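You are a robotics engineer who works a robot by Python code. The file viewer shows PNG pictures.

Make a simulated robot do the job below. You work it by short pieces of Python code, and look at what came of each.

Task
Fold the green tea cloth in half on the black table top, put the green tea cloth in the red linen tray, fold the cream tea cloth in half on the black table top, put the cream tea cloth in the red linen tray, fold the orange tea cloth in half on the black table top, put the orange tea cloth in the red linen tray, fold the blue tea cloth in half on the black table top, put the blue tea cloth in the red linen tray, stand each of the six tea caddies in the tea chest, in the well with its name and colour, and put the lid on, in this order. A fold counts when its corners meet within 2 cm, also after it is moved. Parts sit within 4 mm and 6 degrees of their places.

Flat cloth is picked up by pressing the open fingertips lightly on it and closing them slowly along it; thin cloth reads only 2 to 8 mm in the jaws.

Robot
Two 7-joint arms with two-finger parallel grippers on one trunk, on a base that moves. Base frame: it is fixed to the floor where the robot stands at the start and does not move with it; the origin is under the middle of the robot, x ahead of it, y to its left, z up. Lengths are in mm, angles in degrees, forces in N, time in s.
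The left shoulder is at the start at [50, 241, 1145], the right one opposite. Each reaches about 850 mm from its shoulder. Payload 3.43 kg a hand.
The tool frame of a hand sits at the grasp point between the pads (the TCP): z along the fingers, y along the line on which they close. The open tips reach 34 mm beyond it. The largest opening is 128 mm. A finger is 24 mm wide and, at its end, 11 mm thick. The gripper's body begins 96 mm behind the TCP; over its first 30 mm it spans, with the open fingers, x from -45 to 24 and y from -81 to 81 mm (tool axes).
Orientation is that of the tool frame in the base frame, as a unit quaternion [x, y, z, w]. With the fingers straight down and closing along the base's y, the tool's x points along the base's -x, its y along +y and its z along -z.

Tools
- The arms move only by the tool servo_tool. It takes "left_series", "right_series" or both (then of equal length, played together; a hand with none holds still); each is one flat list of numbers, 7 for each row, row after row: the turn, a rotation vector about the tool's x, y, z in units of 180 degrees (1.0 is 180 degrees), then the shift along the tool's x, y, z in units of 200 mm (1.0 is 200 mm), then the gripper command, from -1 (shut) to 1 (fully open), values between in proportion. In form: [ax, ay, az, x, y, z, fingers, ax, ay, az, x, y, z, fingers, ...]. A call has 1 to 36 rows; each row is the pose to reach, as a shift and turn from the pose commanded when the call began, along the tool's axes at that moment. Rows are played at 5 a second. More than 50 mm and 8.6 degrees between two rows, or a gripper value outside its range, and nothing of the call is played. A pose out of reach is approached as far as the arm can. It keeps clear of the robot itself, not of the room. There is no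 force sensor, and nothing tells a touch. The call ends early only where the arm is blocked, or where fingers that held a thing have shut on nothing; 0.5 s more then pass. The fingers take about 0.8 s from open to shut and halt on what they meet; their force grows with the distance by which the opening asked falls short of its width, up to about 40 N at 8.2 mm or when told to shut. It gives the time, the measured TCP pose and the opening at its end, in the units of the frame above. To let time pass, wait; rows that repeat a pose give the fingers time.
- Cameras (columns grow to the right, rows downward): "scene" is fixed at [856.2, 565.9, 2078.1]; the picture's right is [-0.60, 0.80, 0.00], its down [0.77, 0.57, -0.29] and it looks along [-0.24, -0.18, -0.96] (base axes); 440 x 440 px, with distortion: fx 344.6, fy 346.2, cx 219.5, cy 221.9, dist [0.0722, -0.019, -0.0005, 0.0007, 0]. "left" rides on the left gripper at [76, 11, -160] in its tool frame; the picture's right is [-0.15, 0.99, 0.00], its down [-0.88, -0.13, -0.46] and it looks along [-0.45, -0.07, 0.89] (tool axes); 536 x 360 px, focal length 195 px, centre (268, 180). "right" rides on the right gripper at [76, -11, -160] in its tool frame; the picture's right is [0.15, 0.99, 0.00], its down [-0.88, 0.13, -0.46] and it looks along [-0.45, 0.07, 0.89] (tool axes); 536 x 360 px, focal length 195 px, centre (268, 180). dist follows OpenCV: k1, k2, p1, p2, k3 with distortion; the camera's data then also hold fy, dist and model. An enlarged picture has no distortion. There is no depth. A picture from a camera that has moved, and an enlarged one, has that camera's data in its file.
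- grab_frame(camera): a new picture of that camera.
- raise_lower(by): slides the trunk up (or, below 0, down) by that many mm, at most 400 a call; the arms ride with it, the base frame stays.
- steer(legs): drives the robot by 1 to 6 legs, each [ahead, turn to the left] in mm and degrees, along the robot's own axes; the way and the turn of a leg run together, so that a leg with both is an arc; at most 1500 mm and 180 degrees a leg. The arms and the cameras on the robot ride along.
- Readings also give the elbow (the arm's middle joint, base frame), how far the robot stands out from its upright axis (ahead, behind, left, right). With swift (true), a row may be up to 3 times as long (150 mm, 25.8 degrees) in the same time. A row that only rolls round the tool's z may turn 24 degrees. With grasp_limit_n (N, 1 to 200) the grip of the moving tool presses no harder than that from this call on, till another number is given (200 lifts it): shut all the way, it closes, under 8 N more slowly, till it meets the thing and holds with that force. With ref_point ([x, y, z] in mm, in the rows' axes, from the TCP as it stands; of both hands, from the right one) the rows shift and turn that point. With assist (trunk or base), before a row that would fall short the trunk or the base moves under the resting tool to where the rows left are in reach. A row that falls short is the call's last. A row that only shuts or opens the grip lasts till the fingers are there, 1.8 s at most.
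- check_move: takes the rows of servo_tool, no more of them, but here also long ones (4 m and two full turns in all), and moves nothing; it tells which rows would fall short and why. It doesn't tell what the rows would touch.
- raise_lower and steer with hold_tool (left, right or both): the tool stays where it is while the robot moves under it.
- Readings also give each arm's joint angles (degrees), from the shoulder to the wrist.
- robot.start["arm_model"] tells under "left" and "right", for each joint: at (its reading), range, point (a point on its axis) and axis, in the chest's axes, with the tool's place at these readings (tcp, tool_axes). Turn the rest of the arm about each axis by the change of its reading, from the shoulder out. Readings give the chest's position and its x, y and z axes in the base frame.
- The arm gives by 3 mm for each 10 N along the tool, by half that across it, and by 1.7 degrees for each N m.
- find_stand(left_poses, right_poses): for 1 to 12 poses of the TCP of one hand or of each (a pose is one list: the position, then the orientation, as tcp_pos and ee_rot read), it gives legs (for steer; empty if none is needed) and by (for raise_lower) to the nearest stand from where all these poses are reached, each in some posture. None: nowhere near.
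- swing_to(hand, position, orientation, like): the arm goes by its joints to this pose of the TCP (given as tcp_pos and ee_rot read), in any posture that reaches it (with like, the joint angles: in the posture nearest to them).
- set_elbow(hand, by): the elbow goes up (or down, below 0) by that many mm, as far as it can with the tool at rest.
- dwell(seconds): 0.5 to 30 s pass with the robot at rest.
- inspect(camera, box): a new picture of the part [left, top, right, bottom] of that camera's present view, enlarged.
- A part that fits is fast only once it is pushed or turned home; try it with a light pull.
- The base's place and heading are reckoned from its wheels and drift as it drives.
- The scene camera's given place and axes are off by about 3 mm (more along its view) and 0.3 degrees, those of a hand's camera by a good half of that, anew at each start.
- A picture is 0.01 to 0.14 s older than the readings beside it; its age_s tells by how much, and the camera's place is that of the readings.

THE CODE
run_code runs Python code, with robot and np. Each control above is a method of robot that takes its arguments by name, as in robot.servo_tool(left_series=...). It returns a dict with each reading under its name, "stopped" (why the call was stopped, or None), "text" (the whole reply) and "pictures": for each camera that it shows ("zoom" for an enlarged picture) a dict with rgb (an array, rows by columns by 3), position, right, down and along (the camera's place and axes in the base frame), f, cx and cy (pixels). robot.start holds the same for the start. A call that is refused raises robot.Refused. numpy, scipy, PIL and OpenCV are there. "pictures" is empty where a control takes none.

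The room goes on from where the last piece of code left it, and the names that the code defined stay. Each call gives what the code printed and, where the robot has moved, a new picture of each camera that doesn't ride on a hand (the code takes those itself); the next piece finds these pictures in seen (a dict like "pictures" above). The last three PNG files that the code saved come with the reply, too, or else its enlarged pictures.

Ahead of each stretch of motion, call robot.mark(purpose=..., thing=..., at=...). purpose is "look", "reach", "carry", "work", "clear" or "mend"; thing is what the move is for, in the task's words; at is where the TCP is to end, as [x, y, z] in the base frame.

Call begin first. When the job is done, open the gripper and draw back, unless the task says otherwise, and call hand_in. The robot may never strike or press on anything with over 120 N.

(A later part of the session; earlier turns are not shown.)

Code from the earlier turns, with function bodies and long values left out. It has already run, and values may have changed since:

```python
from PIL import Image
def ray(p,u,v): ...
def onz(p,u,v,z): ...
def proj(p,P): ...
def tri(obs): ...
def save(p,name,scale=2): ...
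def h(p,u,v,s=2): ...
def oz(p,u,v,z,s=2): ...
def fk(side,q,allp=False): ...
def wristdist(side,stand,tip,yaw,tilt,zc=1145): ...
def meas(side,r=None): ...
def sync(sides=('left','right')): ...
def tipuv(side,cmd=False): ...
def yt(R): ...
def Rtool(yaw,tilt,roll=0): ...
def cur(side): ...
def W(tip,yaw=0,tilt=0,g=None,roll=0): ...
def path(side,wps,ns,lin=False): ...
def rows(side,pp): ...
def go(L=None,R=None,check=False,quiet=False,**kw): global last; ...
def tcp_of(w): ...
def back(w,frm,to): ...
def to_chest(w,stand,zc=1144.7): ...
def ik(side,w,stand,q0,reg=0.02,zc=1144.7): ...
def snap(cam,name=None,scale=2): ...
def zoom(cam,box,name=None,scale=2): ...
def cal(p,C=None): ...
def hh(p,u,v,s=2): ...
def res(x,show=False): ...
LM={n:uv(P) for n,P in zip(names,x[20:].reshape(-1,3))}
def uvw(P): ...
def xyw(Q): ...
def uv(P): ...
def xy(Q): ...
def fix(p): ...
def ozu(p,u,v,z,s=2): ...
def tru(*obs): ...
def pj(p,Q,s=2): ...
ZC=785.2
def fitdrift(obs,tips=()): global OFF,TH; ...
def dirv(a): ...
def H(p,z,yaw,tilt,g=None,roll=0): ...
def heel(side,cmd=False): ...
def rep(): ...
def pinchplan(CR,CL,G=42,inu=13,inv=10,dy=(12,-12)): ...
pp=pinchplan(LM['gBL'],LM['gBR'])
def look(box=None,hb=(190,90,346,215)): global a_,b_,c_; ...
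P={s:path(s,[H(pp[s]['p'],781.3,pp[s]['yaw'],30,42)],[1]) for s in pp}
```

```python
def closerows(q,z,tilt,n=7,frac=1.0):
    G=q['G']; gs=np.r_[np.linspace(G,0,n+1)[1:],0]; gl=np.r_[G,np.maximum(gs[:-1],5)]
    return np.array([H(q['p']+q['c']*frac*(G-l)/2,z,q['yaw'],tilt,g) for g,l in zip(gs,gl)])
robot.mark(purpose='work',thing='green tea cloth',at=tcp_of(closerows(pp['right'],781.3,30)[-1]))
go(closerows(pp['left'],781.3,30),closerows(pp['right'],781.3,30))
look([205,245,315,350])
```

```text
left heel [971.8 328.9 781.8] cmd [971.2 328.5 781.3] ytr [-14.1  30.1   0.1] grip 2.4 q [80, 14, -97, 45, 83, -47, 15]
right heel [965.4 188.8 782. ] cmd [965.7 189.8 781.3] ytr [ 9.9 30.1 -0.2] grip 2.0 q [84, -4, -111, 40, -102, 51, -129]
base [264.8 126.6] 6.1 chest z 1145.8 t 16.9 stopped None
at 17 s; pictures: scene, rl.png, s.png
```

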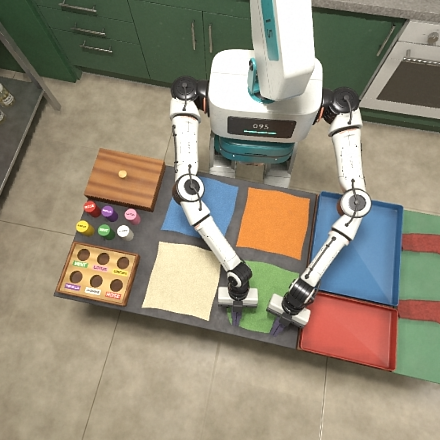

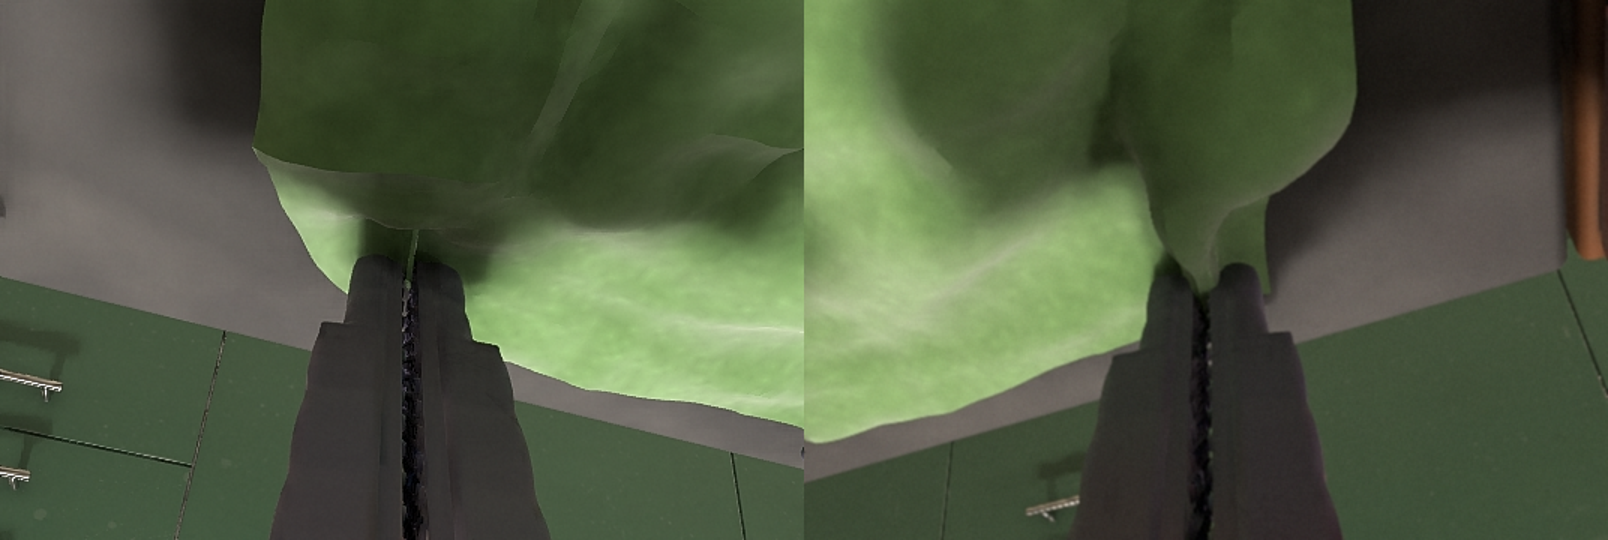

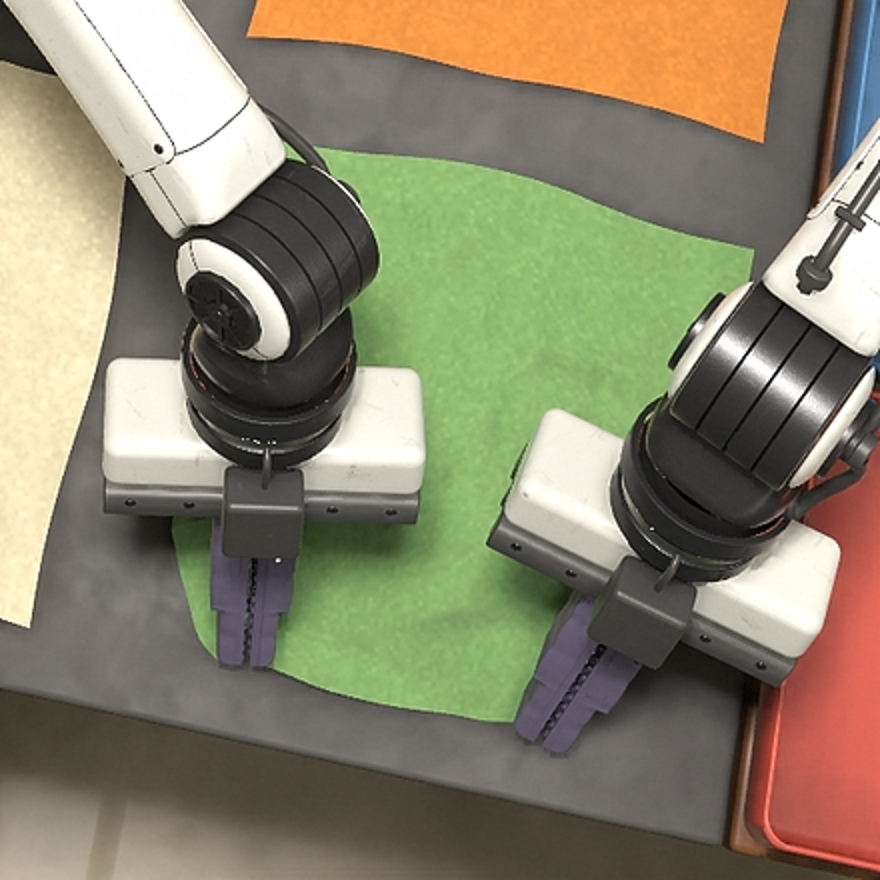

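```python
print('near left',ozu(c_,753,249,ZC),'near edge',ozu(c_,290,148,ZC))
h0={s:heel(s,True) for s in pp}
e1=dirv(-2.3)
def arcpts(s,angs,Rr=106,Hh=96,z0=783,tilt=30):
    return [H(h0[s][:2]-e1*Rr*(1-np.cos(np.radians(a))),z0+Hh*np.sin(np.radians(a)),pp[s]['yaw'],tilt,0) for a in angs]
P={s:np.array(arcpts(s,[8,20,34,48,62,76,90,104])) for s in pp}
robot.mark(purpose='work',thing='green tea cloth',at=tcp_of(P['right'][-1]))
go(P['left'],P['right'])
look([205,225,325,345],hb=(100,0,436,225))
```

```text
near left [753.9 389.4 785.2] near edge [750.4 168.7 785.2]
left heel [839.3 333.5 875.7] cmd [839.6 333.7 876.1] ytr [-14.1  30.    0.1] grip 2.4 q [95, 39, -102, 97, 72, -58, 45]
right heel [834.1 195.7 875.5] cmd [834.2 195.1 876.1] ytr [ 9.8 30.1 -0.2] grip 2.0 q [102, 9, -112, 88, -108, 64, -97]
base [264.7 126.6] 6.1 chest z 1146.4 t 19.1 stopped None
at 19 s; pictures: scene, rl.png, s.png
```

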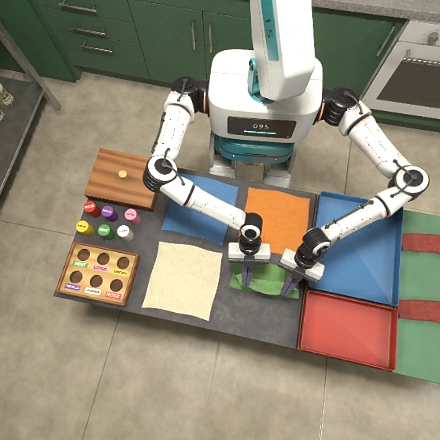

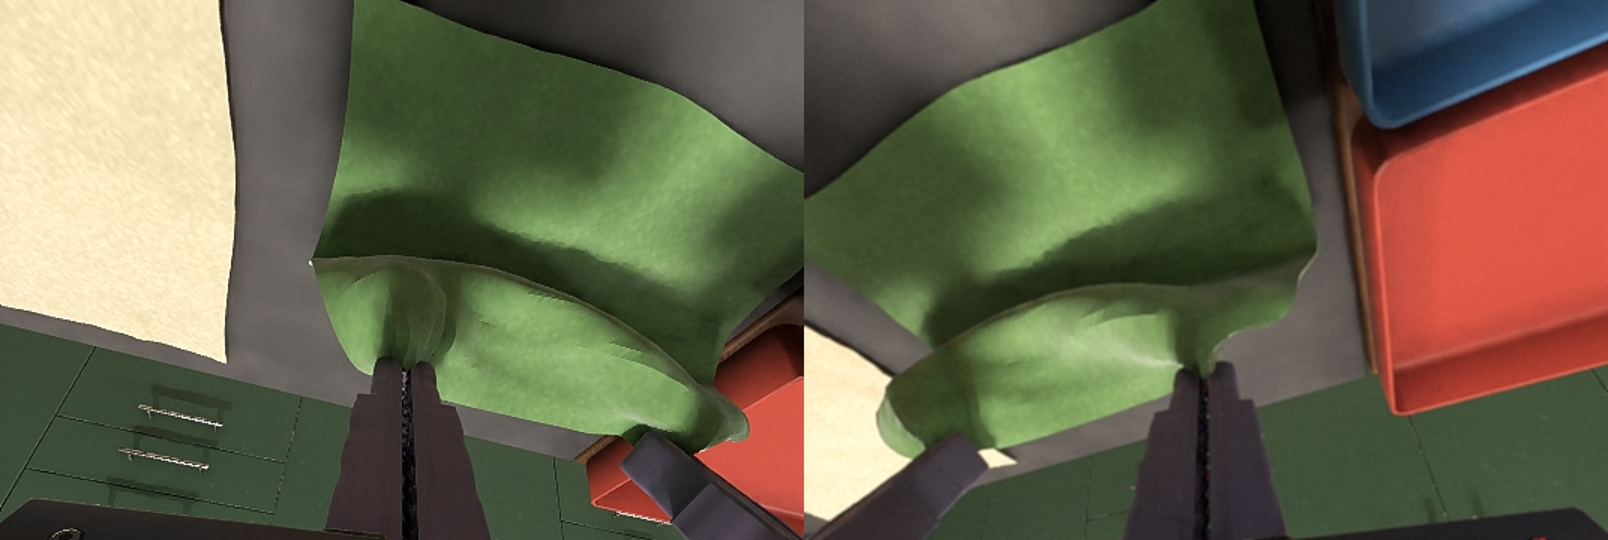

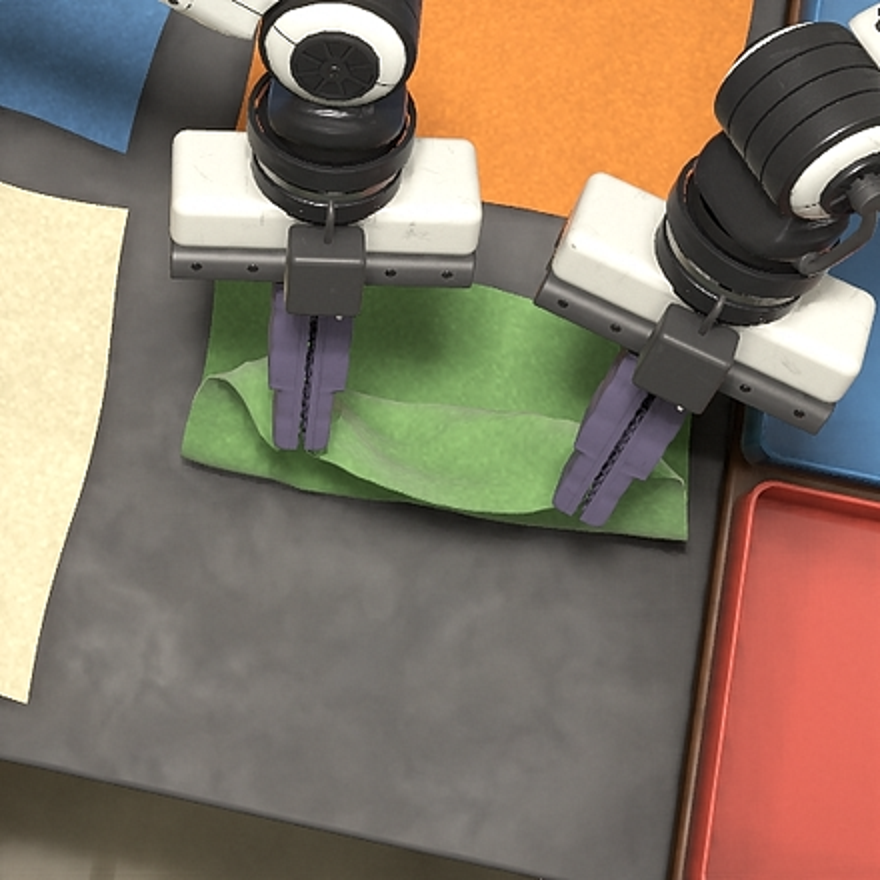

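```python
pl3=snap('left','a.png'); pr3=snap('right','b.png')
def hz(u,v):  # pixel in rl.png -> (picture, u, v) at scale 2
    return (b_,(u+.5)/1.5*2-.5,(v+.5)/1.5*2-.5) if u<804 else (a_,(u-804+.5)/1.5*2-.5,(v+.5)/1.5*2-.5)
print('fold ends',ozu(c_,183,457,797),ozu(c_,688,541,797))
print('curl right',tru((c_,208,378),hz(312,262)),tru((c_,208,378),hz(880,405)))
print('curl left',tru((c_,682,481),hz(1310,262)),tru((c_,682,481),hz(745,425)))
```

```text
fold ends [857.8 145.9 797. ] [847.8 398.1 797. ]
curl right (array([823.8, 149.4, 844.1]), [1.232015400019134, 1.232015400019182]) (array([824.5, 150.9, 845.9]), [0.42635144057085106, 0.42635144057063334])
curl left (array([827.8, 384.4, 850. ]), [3.1328411533737692, 3.1328411533738736]) (array([829.4, 378.8, 862.7]), [0.01964231413146318, 0.01964231413166779])
at 19 s; pictures: a.png, b.png
```

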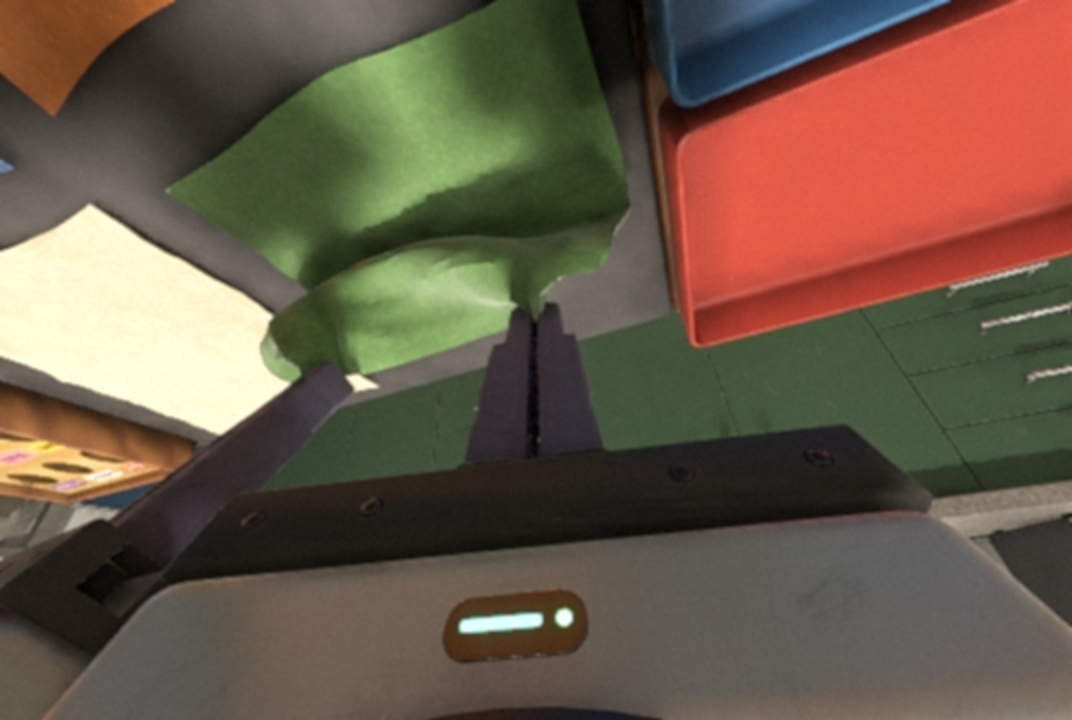

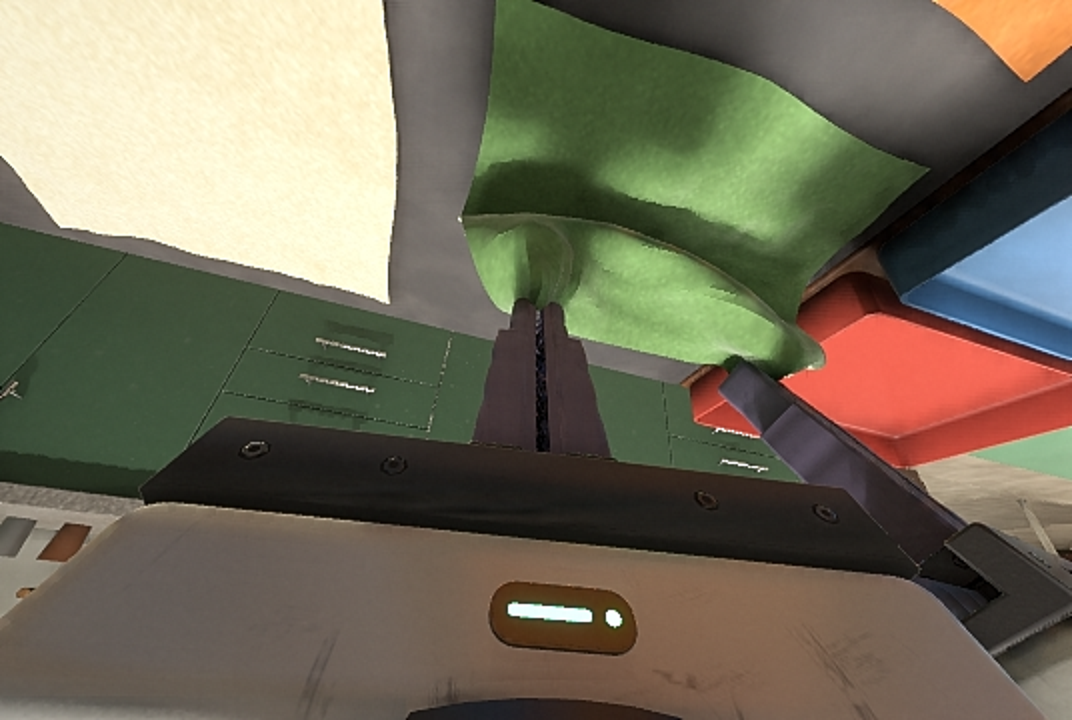

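```python
print(ozu(pl3,165,190,ZC),ozu(pr3,931,169,ZC),ozu(pl3,330,70,ZC),ozu(pr3,760,74,ZC),ozu(pr3,530,0,ZC),ozu(pl3,495,0,ZC))
print('check cream corner',ozu(pl3,90,204,ZC),LM['cTR'],ozu(pl3,53,114,ZC),LM['oBL'],ozu(pr3,1025,82,ZC),LM['oBR'])
print('curl mid',tru((pl3,450,236),(pr3,660,243)), ozu(c_,450,408,865))
```

```text
[747.9 142.9 785.2] [744.9 392.2 785.2] [738.8 275.6 785.2] [737.7 270.6 785.2] [746.5 157.5 785.2] [746.2 359.5 785.2]
check cream corner [736.4  95.2 785.2] [736.9  93.3 785.1] [700.8 138.9 785.2] [701.9 139.5 785.2] [701.8 386.3 785.2] [702.8 387.7 785.1]
curl mid (array([839.7, 278.6, 791.9]), [1.5068848608992633, 1.506884860899495]) [817.9 265.9 865. ]
at 19 s; pictures: none, as the robot has not moved
```

```python
P={'right':path('right',[H((808,194),853,8,42,0),H((784,193),818,6,52,0)],[3,3]),
   'left':path('left',[H((810,337),853,-10,42,0),H((782,340),818,-6,52,0)],[3,3])}
robot.mark(purpose='work',thing='green tea cloth',at=tcp_of(P['right'][-1]))
go(P['left'],P['right'])
look([205,215,325,335],hb=(100,0,436,225))
```

```text
left heel [781.9 340.2 817.7] cmd [782. 340. 818.] ytr [-5.9 52.1  0.1] grip 2.4 q [75, 50, -106, 122, 11, -59, 89]
right heel [783.8 193.6 818.2] cmd [784. 193. 818.] ytr [ 6.1 51.9 -0.2] grip 2.0 q [94, 2, -124, 106, -146, 79, -55]
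base [264.8 126.6] 6.1 chest z 1151.2 t 21.6 stopped None
at 22 s; pictures: scene, rl.png, s.png
```

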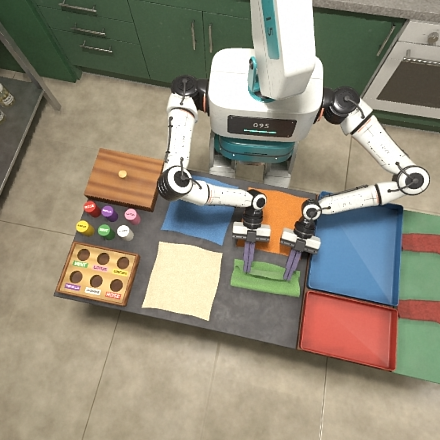

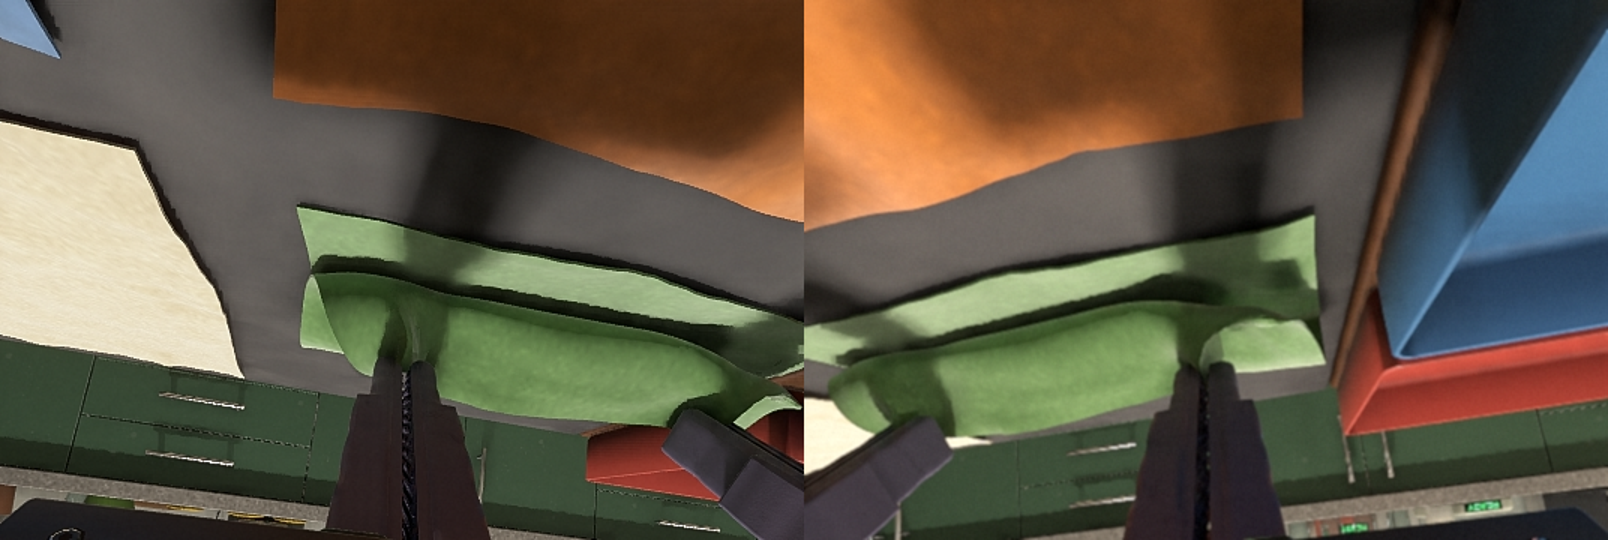

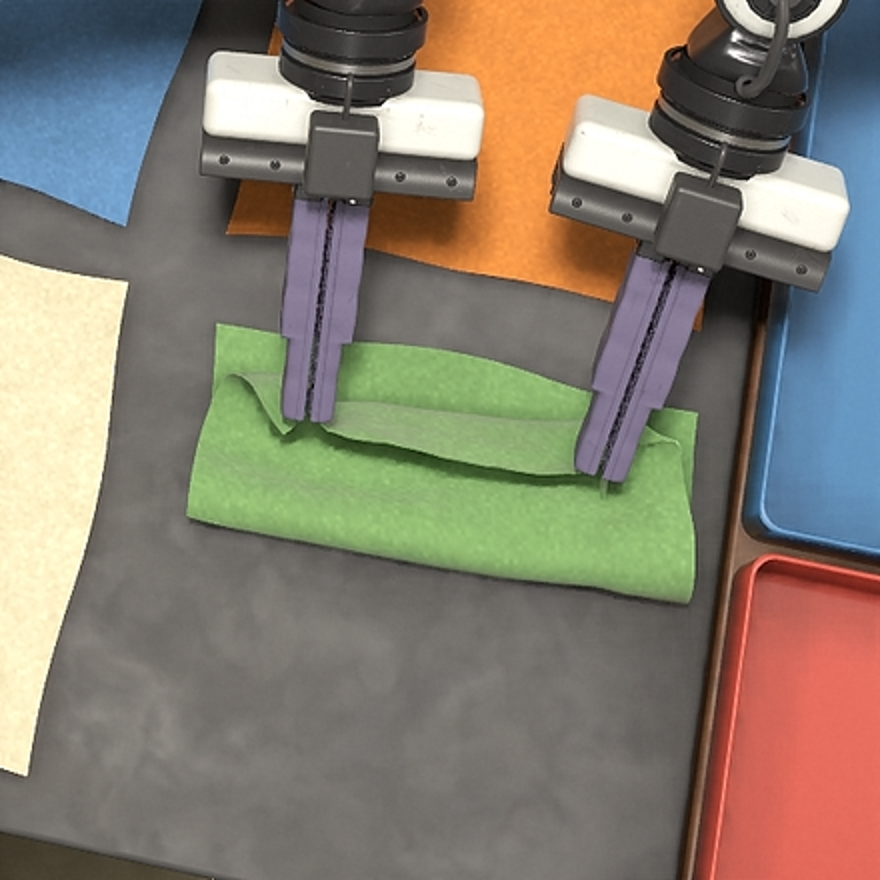

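```python
print('near corners',ozu(c_,216,324,ZC),ozu(c_,697,413,ZC),tru((c_,216,324),hz(297,205)),tru((c_,697,413),hz(1315,213)))
print('fold ends',ozu(c_,188,516,793),ozu(c_,691,602,793),ozu(c_,440,566,793))
print('fold top',tru((c_,190,500),hz(301,345)),tru((c_,693,585),hz(1325,362)))
print('curl',tru((c_,228,376),hz(311,274)),tru((c_,680,443),hz(1300,319)))
print('edge mid',tru((c_,450,462),hz(520,413)),'corner R',ozu(c_,288,434,822))
zs=zoom('scene',[225,250,305,305],'a.png')
zr=zoom('right',[200,70,400,205],'b.png')
```

```text
near corners [749.6 142.2 785.2] [745.5 391.2 785.2] (array([748.8, 142.2, 781.2]), [0.07537036361686737, 0.07537036361685952]) (array([745. , 392.1, 783.3]), [0.4985706665566217, 0.4985706665565878])
fold ends [850. 147. 793.] [841.2 399.5 793. ] [848.9 274.8 793. ]
fold top (array([842.7, 145.8, 799.2]), [0.7327227089388999, 0.7327227089388556]) (array([835.1, 396.3, 810. ]), [0.2625602408494559, 0.2625602408496417])
curl (array([776. , 151.2, 792. ]), [2.1502044661181987, 2.150204466118241]) (array([767.5, 381.6, 811.6]), [1.4931028452209738, 1.493102845221056])
edge mid (array([804.8, 263.1, 827.4]), [5.331095194196849, 5.331095194196824]) corner R [804.2 187.8 822. ]
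at 22 s; pictures: a.png, b.png
```

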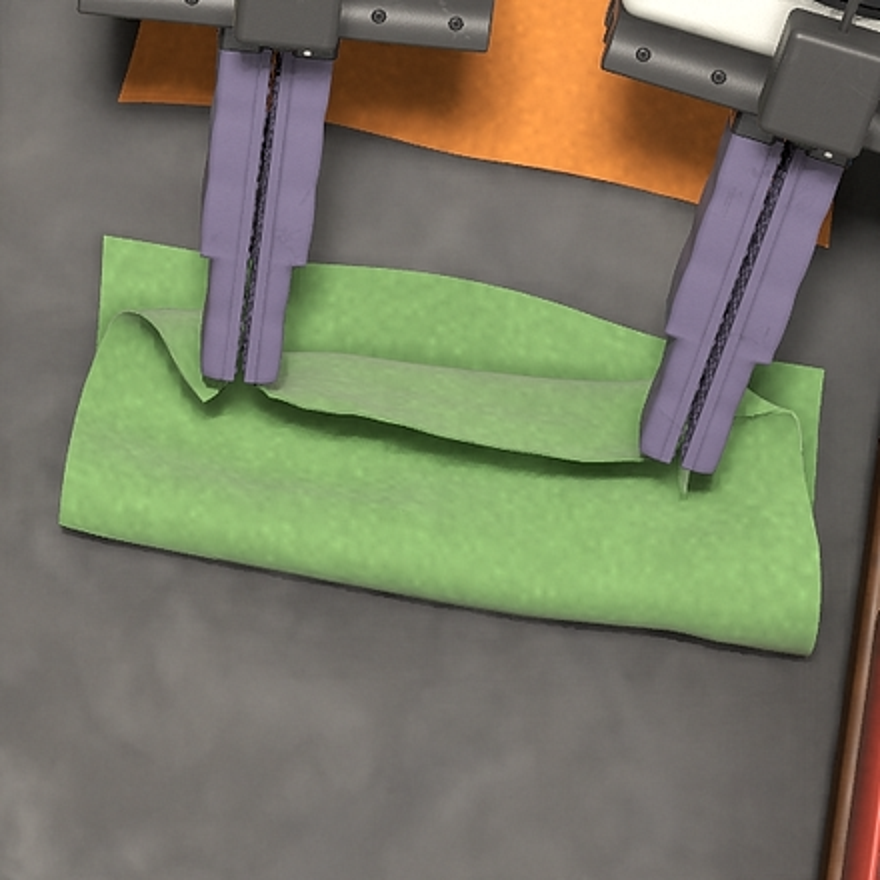

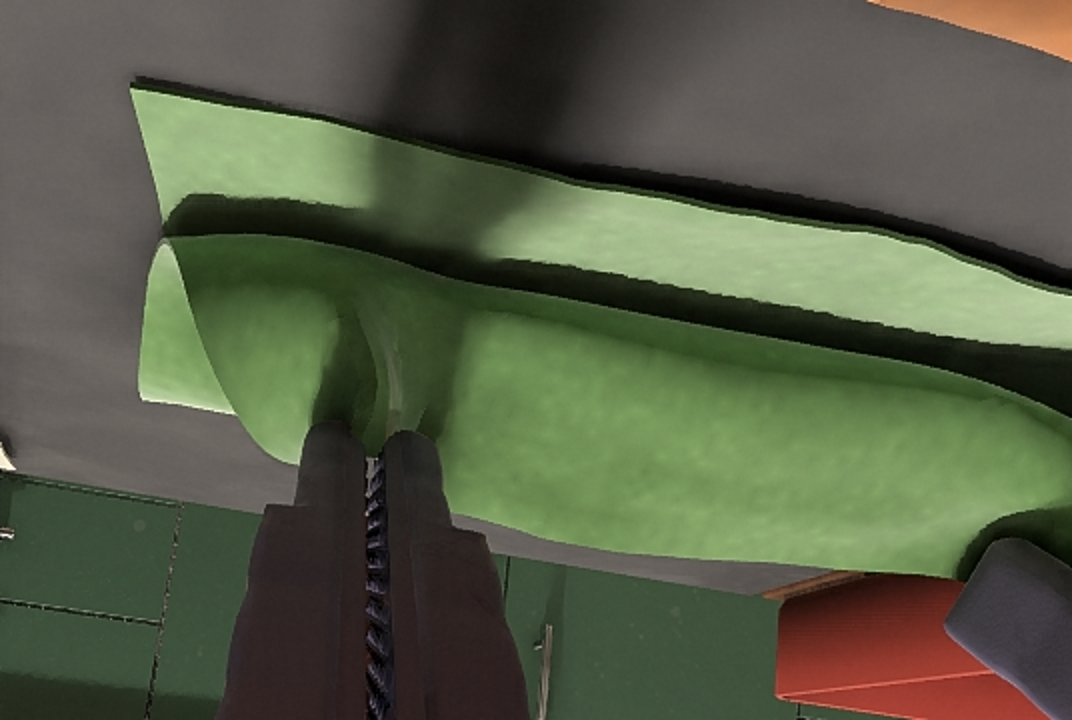

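```python
P={'right':path('right',[H((812,193),850,6,54,0),H((848,193),858,6,56,0),H((841,193),834,6,56,0),H((826,193),817,6,56,0)],[2,2,2,2]),
   'left':path('left',[H((812,340),850,-6,54,0),H((853,340),858,-6,56,0),H((846,340),834,-6,56,0),H((831,340),817,-6,56,0)],[2,2,2,2])}
robot.mark(purpose='mend',thing='green tea cloth',at=tcp_of(P['right'][-1]))
go(P['left'],P['right'])
look([222,248,308,325],hb=(130,40,406,225))
```

```text
left heel [831.3 339.9 816.9] cmd [831. 340. 817.] ytr [-6.3 56.1  0.3] grip 2.4 q [72, 47, -103, 112, 7, -54, 89]
right heel [825.4 193.1 817.3] cmd [826. 193. 817.] ytr [ 5.6 55.9  0.4] grip 2.0 q [93, 3, -126, 100, -151, 76, -55]
base [264.8 126.6] 6.1 chest z 1152.1 t 23.7 stopped None
at 24 s; pictures: scene, rl.png, s.png
```

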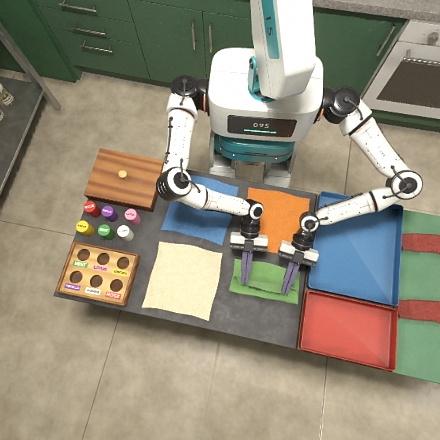

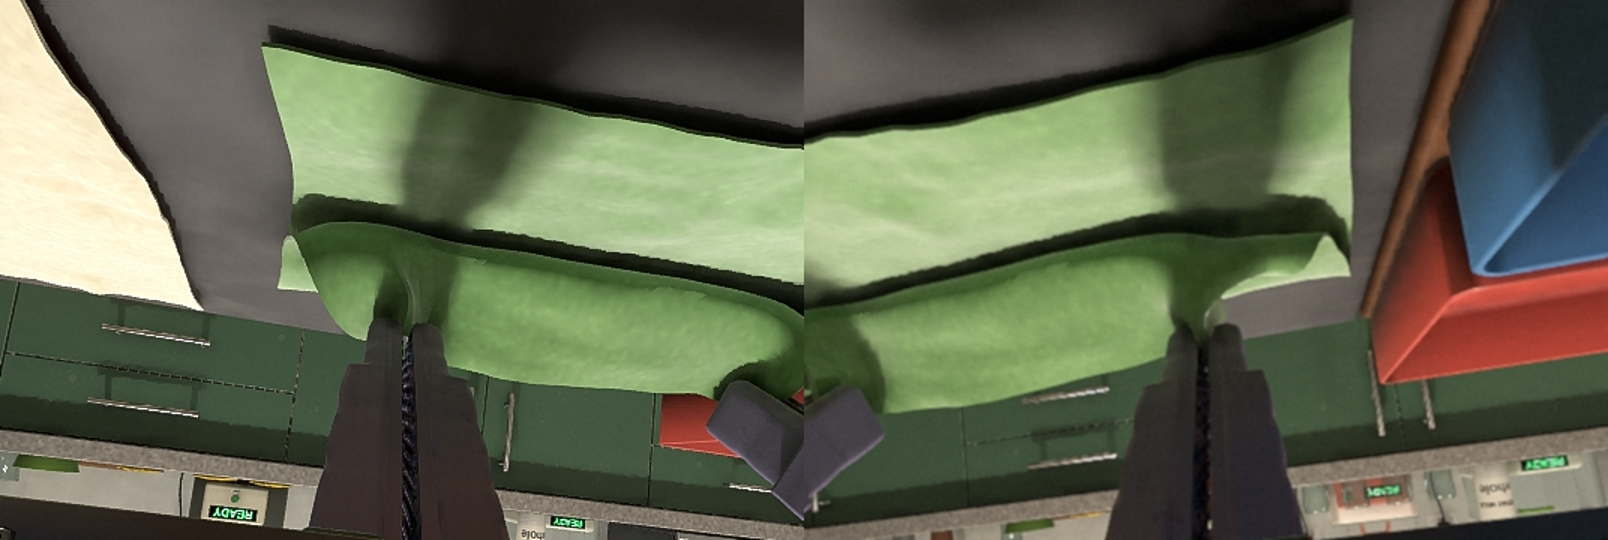

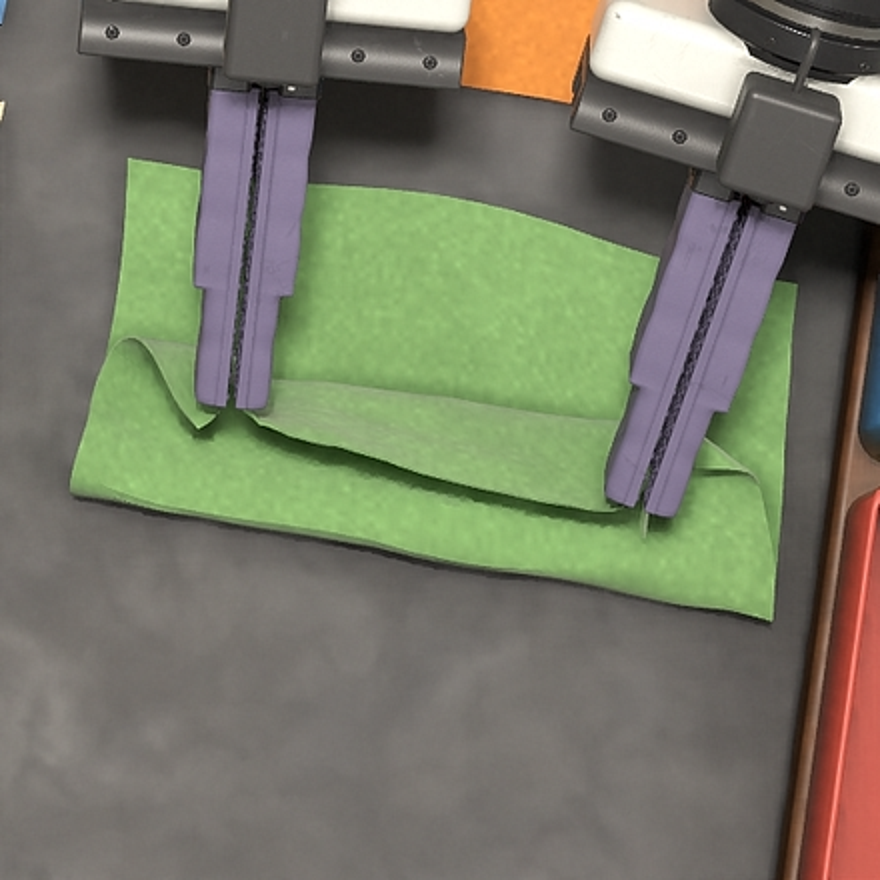

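```python
print('near corners',ozu(c_,129,158,ZC),ozu(c_,797,284,ZC))
print('fold ends',ozu(c_,71,494,790),ozu(c_,773,622,790),ozu(c_,420,562,790))
print('fold top',tru((c_,71,492),hz(277,288)),tru((c_,773,620),hz(1350,275)))
print('curl',tru((c_,128,339),hz(290,236)),tru((c_,755,475),hz(1327,236)))
```

```text
near corners [748.6 142.7 785.2] [745.4 391.3 785.2]
fold ends [874.  145.5 790. ] [867.7 398.2 790. ] [872.4 272.2 790. ]
fold top (array([874.2, 144.7, 798.1]), [0.7617071402594671, 0.7617071402595026]) (array([867.7, 397.1, 796.2]), [0.2083795442162103, 0.20837954421619653])
curl (array([816.3, 152.4, 797.7]), [2.6106055426021215, 2.61060554260212]) (array([818.9, 385.2, 797.3]), [1.6554987509121646, 1.6554987509122618])
at 24 s; pictures: none, as the robot has not moved
```

```python
P={'right':path('right',[H((820,193),819,6,56,0),H((817,193),820,6,56,20),H((812,191),822,6,55,40),H((790,185),832,6,50,42),H((752,178),842,6,40,42)],[1,1,2,2,3]),
   'left':path('left',[H((829,340),819,-6,56,0),H((826,340),820,-6,56,20),H((819,342),822,-6,55,40),H((793,348),832,-6,50,42),H((750,355),842,-6,40,42)],[1,1,2,2,3])}
robot.mark(purpose='clear',thing='green tea cloth',at=tcp_of(P['right'][-1]))
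go(P['left'],P['right'])
look([222,240,308,320],hb=(130,40,406,225))
```

```text
left heel [749.8 354.8 841.6] cmd [750. 355. 842.] ytr [-5.8 40.2 -0.2] grip 40.4 q [86, 54, -106, 126, 36, -61, 77]
right heel [751.5 178.7 841.9] cmd [752. 178. 842.] ytr [ 6.2 40.2 -0.1] grip 40.0 q [100, 8, -118, 111, -131, 76, -64]
base [264.7 126.6] 6.1 chest z 1151.1 t 26.0 stopped None
at 26 s; pictures: scene, rl.png, s.png
```

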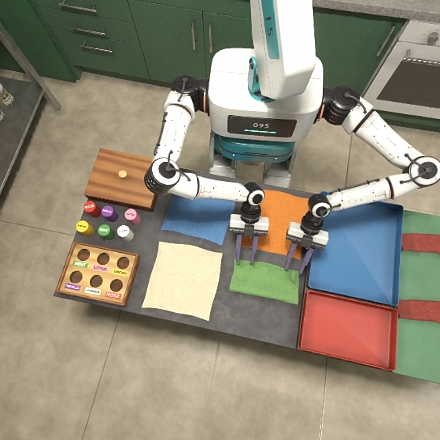

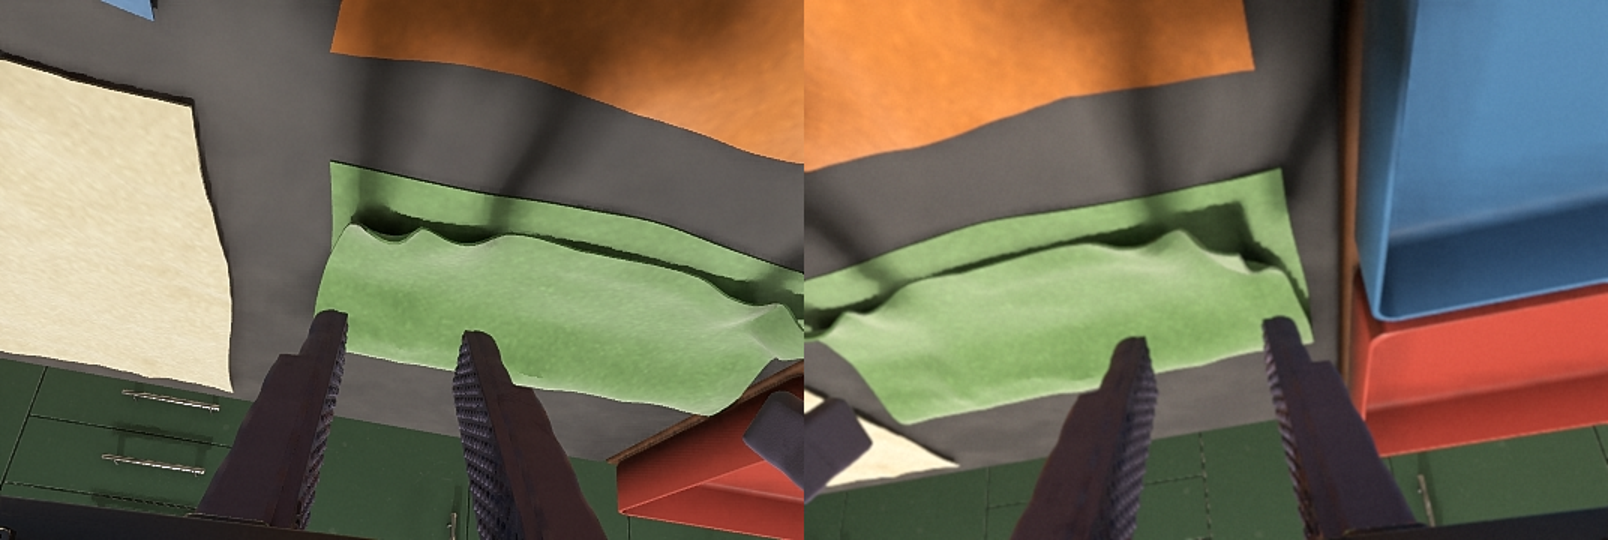

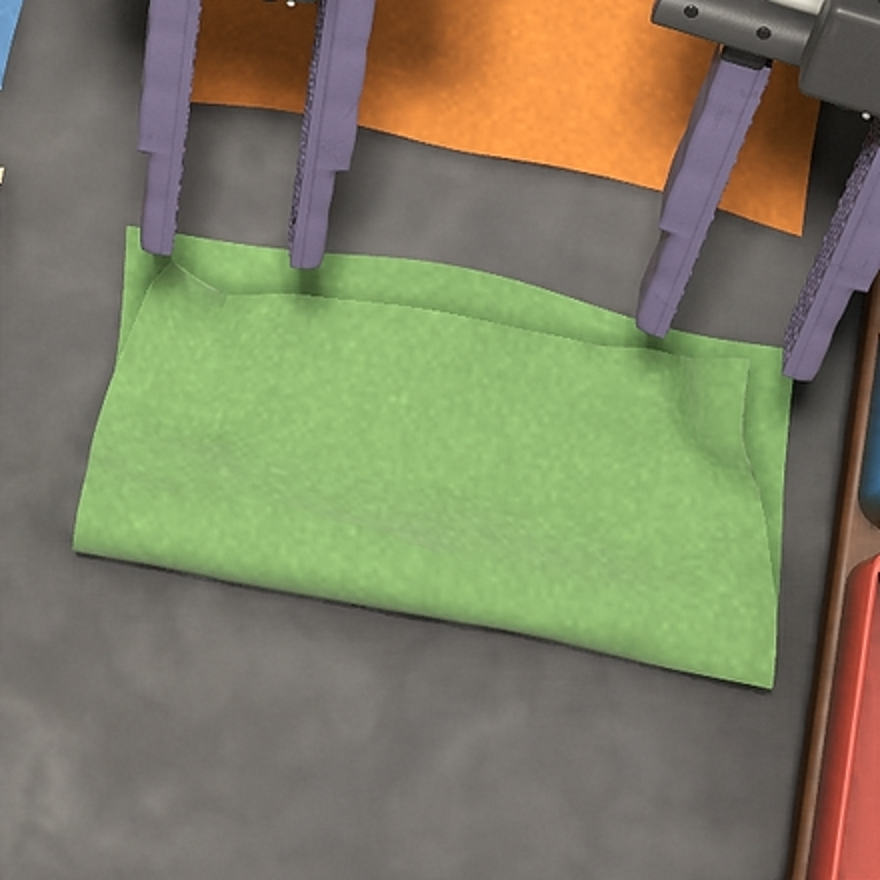

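```python
print('low corners',ozu(c_,127,226,ZC),ozu(c_,797,350,ZC))
print('fold ends',ozu(c_,74,550,792),ozu(c_,773,688,792))
print('top R',tru((c_,172,260),hz(351,222)))
print('top L',tru((c_,748,358),hz(1251,270)),tru((c_,748,358),hz(1183,232)),tru((c_,748,358),hz(782,305)))
zr=zoom('right',[215,85,305,160],'a.png'); zl=zoom('left',[235,85,325,160],'b.png')
```

```text
low corners [749.5 142.4 785.2] [745.4 391.4 785.2]
fold ends [870.5 146.2 792. ] [867.8 397.9 792. ]
top R (array([760.9, 157.6, 796.1]), [3.4309205475123195, 3.4309205475122875])
top L (array([758.4, 371.9, 815.2]), [2.8339520667909994, 2.8339520667908893]) (array([752.3, 361.5, 799.8]), [10.418333674648247, 10.418333674648434]) (array([759.1, 365.7, 786.2]), [10.545720307916758, 10.545720307916715])
at 26 s; pictures: a.png, b.png
```

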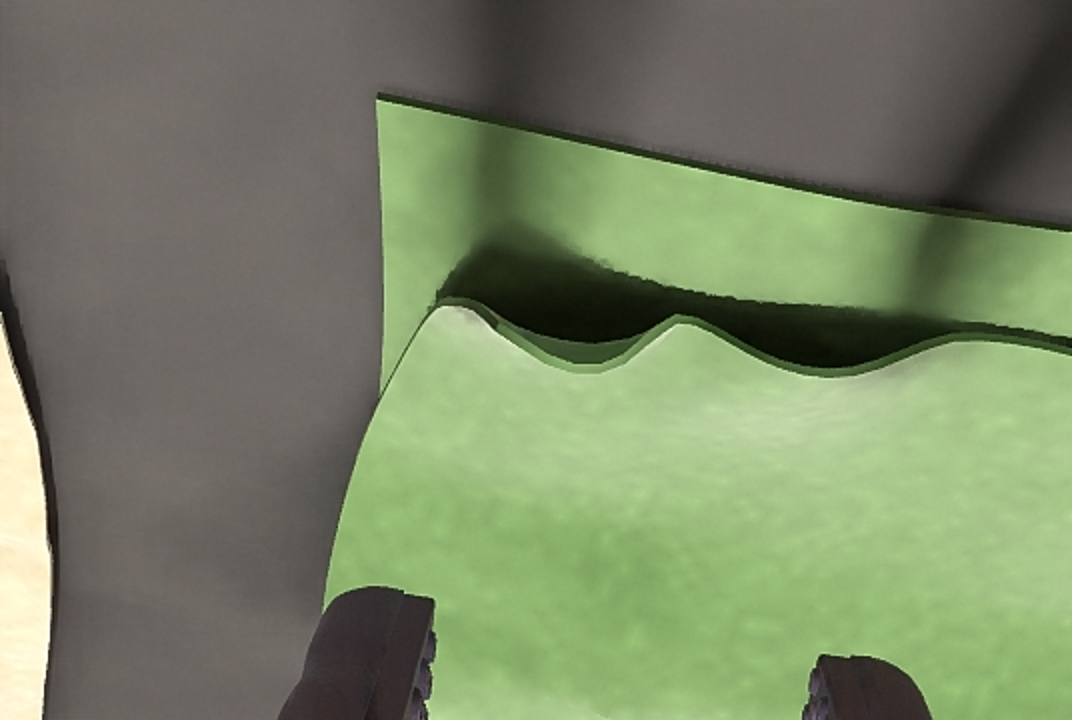

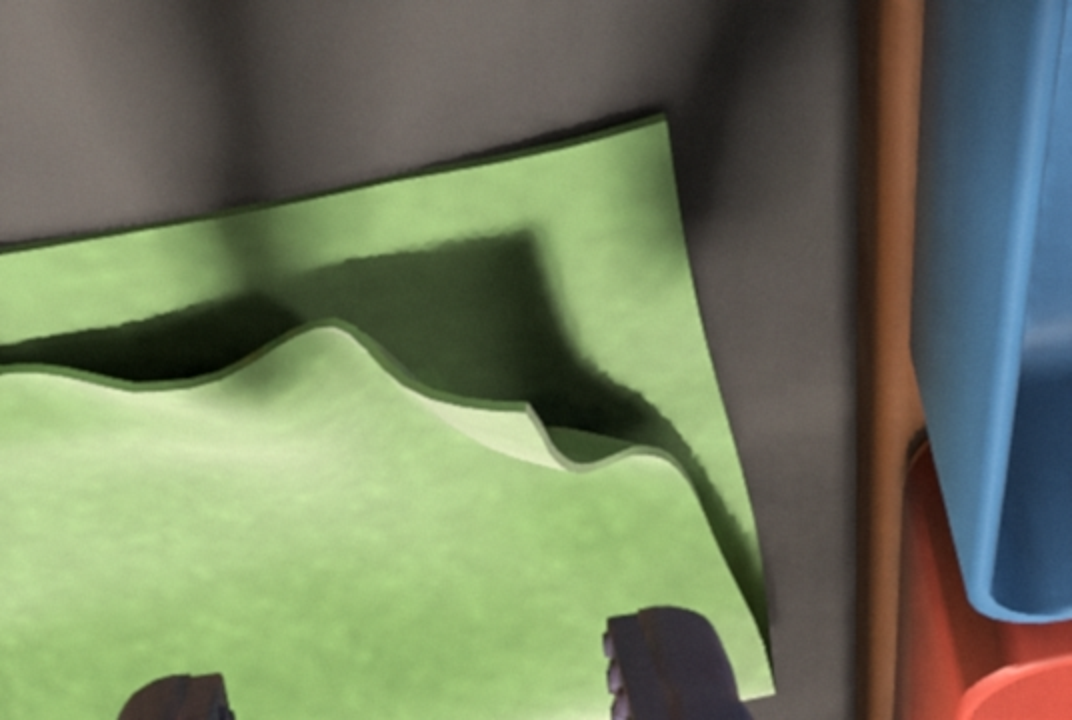

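```python
print('top R',tru((c_,172,260),(zr,497,322)))
print('top L',tru((c_,748,358),(zl,527,404)))
print('valley R',tru((c_,228,294),(zr,682,318)),'valley L',tru((c_,672,350),(zl,332,322)),'side L',tru((c_,755,490),(zl,660,450)))
print('low',tru((c_,127,226),(zr,377,97)),tru((c_,797,350),(zl,665,118)))
zs=zoom('scene',[226,250,303,300],'a.png')
```

```text
top R (array([761.1, 160.8, 797.5]), [0.206244933174157, 0.2062449331741381])
top L (array([756.7, 370.5, 808.5]), [0.26440888632217835, 0.2644088863219428])
valley R (array([767. , 183.9, 785.5]), [0.1977597659325986, 0.1977597659326094]) valley L (array([756.1, 347.2, 790.6]), [1.4719814700489209, 1.4719814700489262]) side L (array([799.5, 384. , 787.9]), [1.125676332044272, 1.1256763320443288])
low (array([748.5, 142.3, 780.2]), [0.0562572377341823, 0.05625723773423039]) (array([744.9, 391.8, 782.6]), [0.040670574836609796, 0.04067057483663635])
at 26 s; pictures: a.png
```

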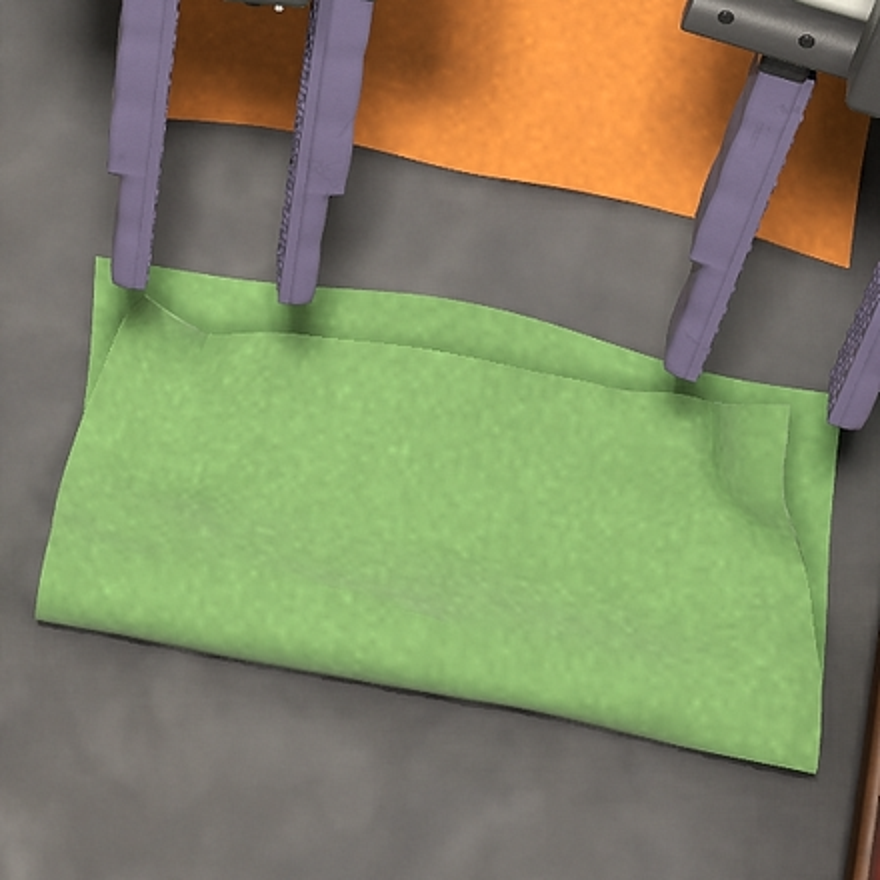

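```python
P={'right':path('right',[H((766,183),812,2,15,14),H((762,177),784.8,2,12,14),H((757,170),784.6,2,12,14),H((753,164),784.6,2,12,14)],[4,3,2,2]),
   'left':path('left',[H((762,349),820,-2,15,14),H((757,357),784.8,-2,12,14),H((753,363),784.6,-2,12,14),H((750,369),784.6,-2,12,14)],[4,3,2,2])}
go(P['left'],P['right'],check=True)
robot.mark(purpose='work',thing='green tea cloth',at=tcp_of(P['right'][-1]))
go(P['left'],P['right'])
look([222,240,308,320])
```

```text
left 11 rows, max step [15.5  8.9]
right 11 rows, max step [12.4  8.9]
every row is in reach
left 11 rows, max step [15.5  8.9]
right 11 rows, max step [12.4  8.9]
Traceback (most recent call last):
  File "code34", line 6, in <module>
    go(P['left'],P['right'])
    ~~^^^^^^^^^^^^^^^^^^^^^^
  File "code8", line 53, in go
    last=robot.servo_tool(**a,**kw)
Refused: row 1 steps farther than a row can; nothing moved
at 26 s; pictures: scene
```

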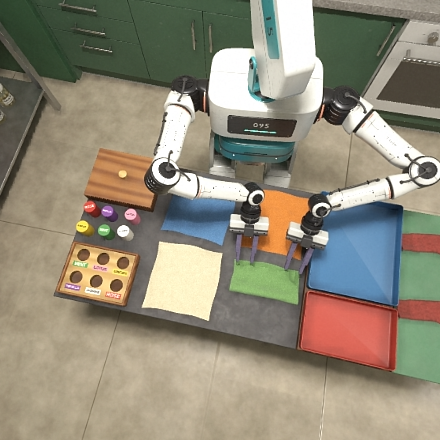

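```python
P={'right':path('right',[H((766,183),812,2,15,14),H((762,177),784.8,2,12,14),H((757,170),784.6,2,12,14),H((753,164),784.6,2,12,14)],[5,3,2,2]),
   'left':path('left',[H((762,349),820,-2,15,14),H((757,357),784.8,-2,12,14),H((753,363),784.6,-2,12,14),H((750,369),784.6,-2,12,14)],[5,3,2,2])}
go(P['left'],P['right'])
look([222,240,308,320])
```

```text
left heel [750.3 369.1 784.1] cmd [750.  369.  784.6] ytr [-2.1 12.4 -0.1] grip 14.0 q [87, 40, -105, 98, 75, -66, 54]
right heel [753.1 164.3 784.8] cmd [753.  164.  784.6] ytr [ 2.  12.3 -0.2] grip 12.8 q [92, 11, -111, 88, -100, 68, -95]
base [264.8 126.6] 6.1 chest z 1150.8 t 28.9 stopped None
at 29 s; pictures: scene, rl.png, s.png
```

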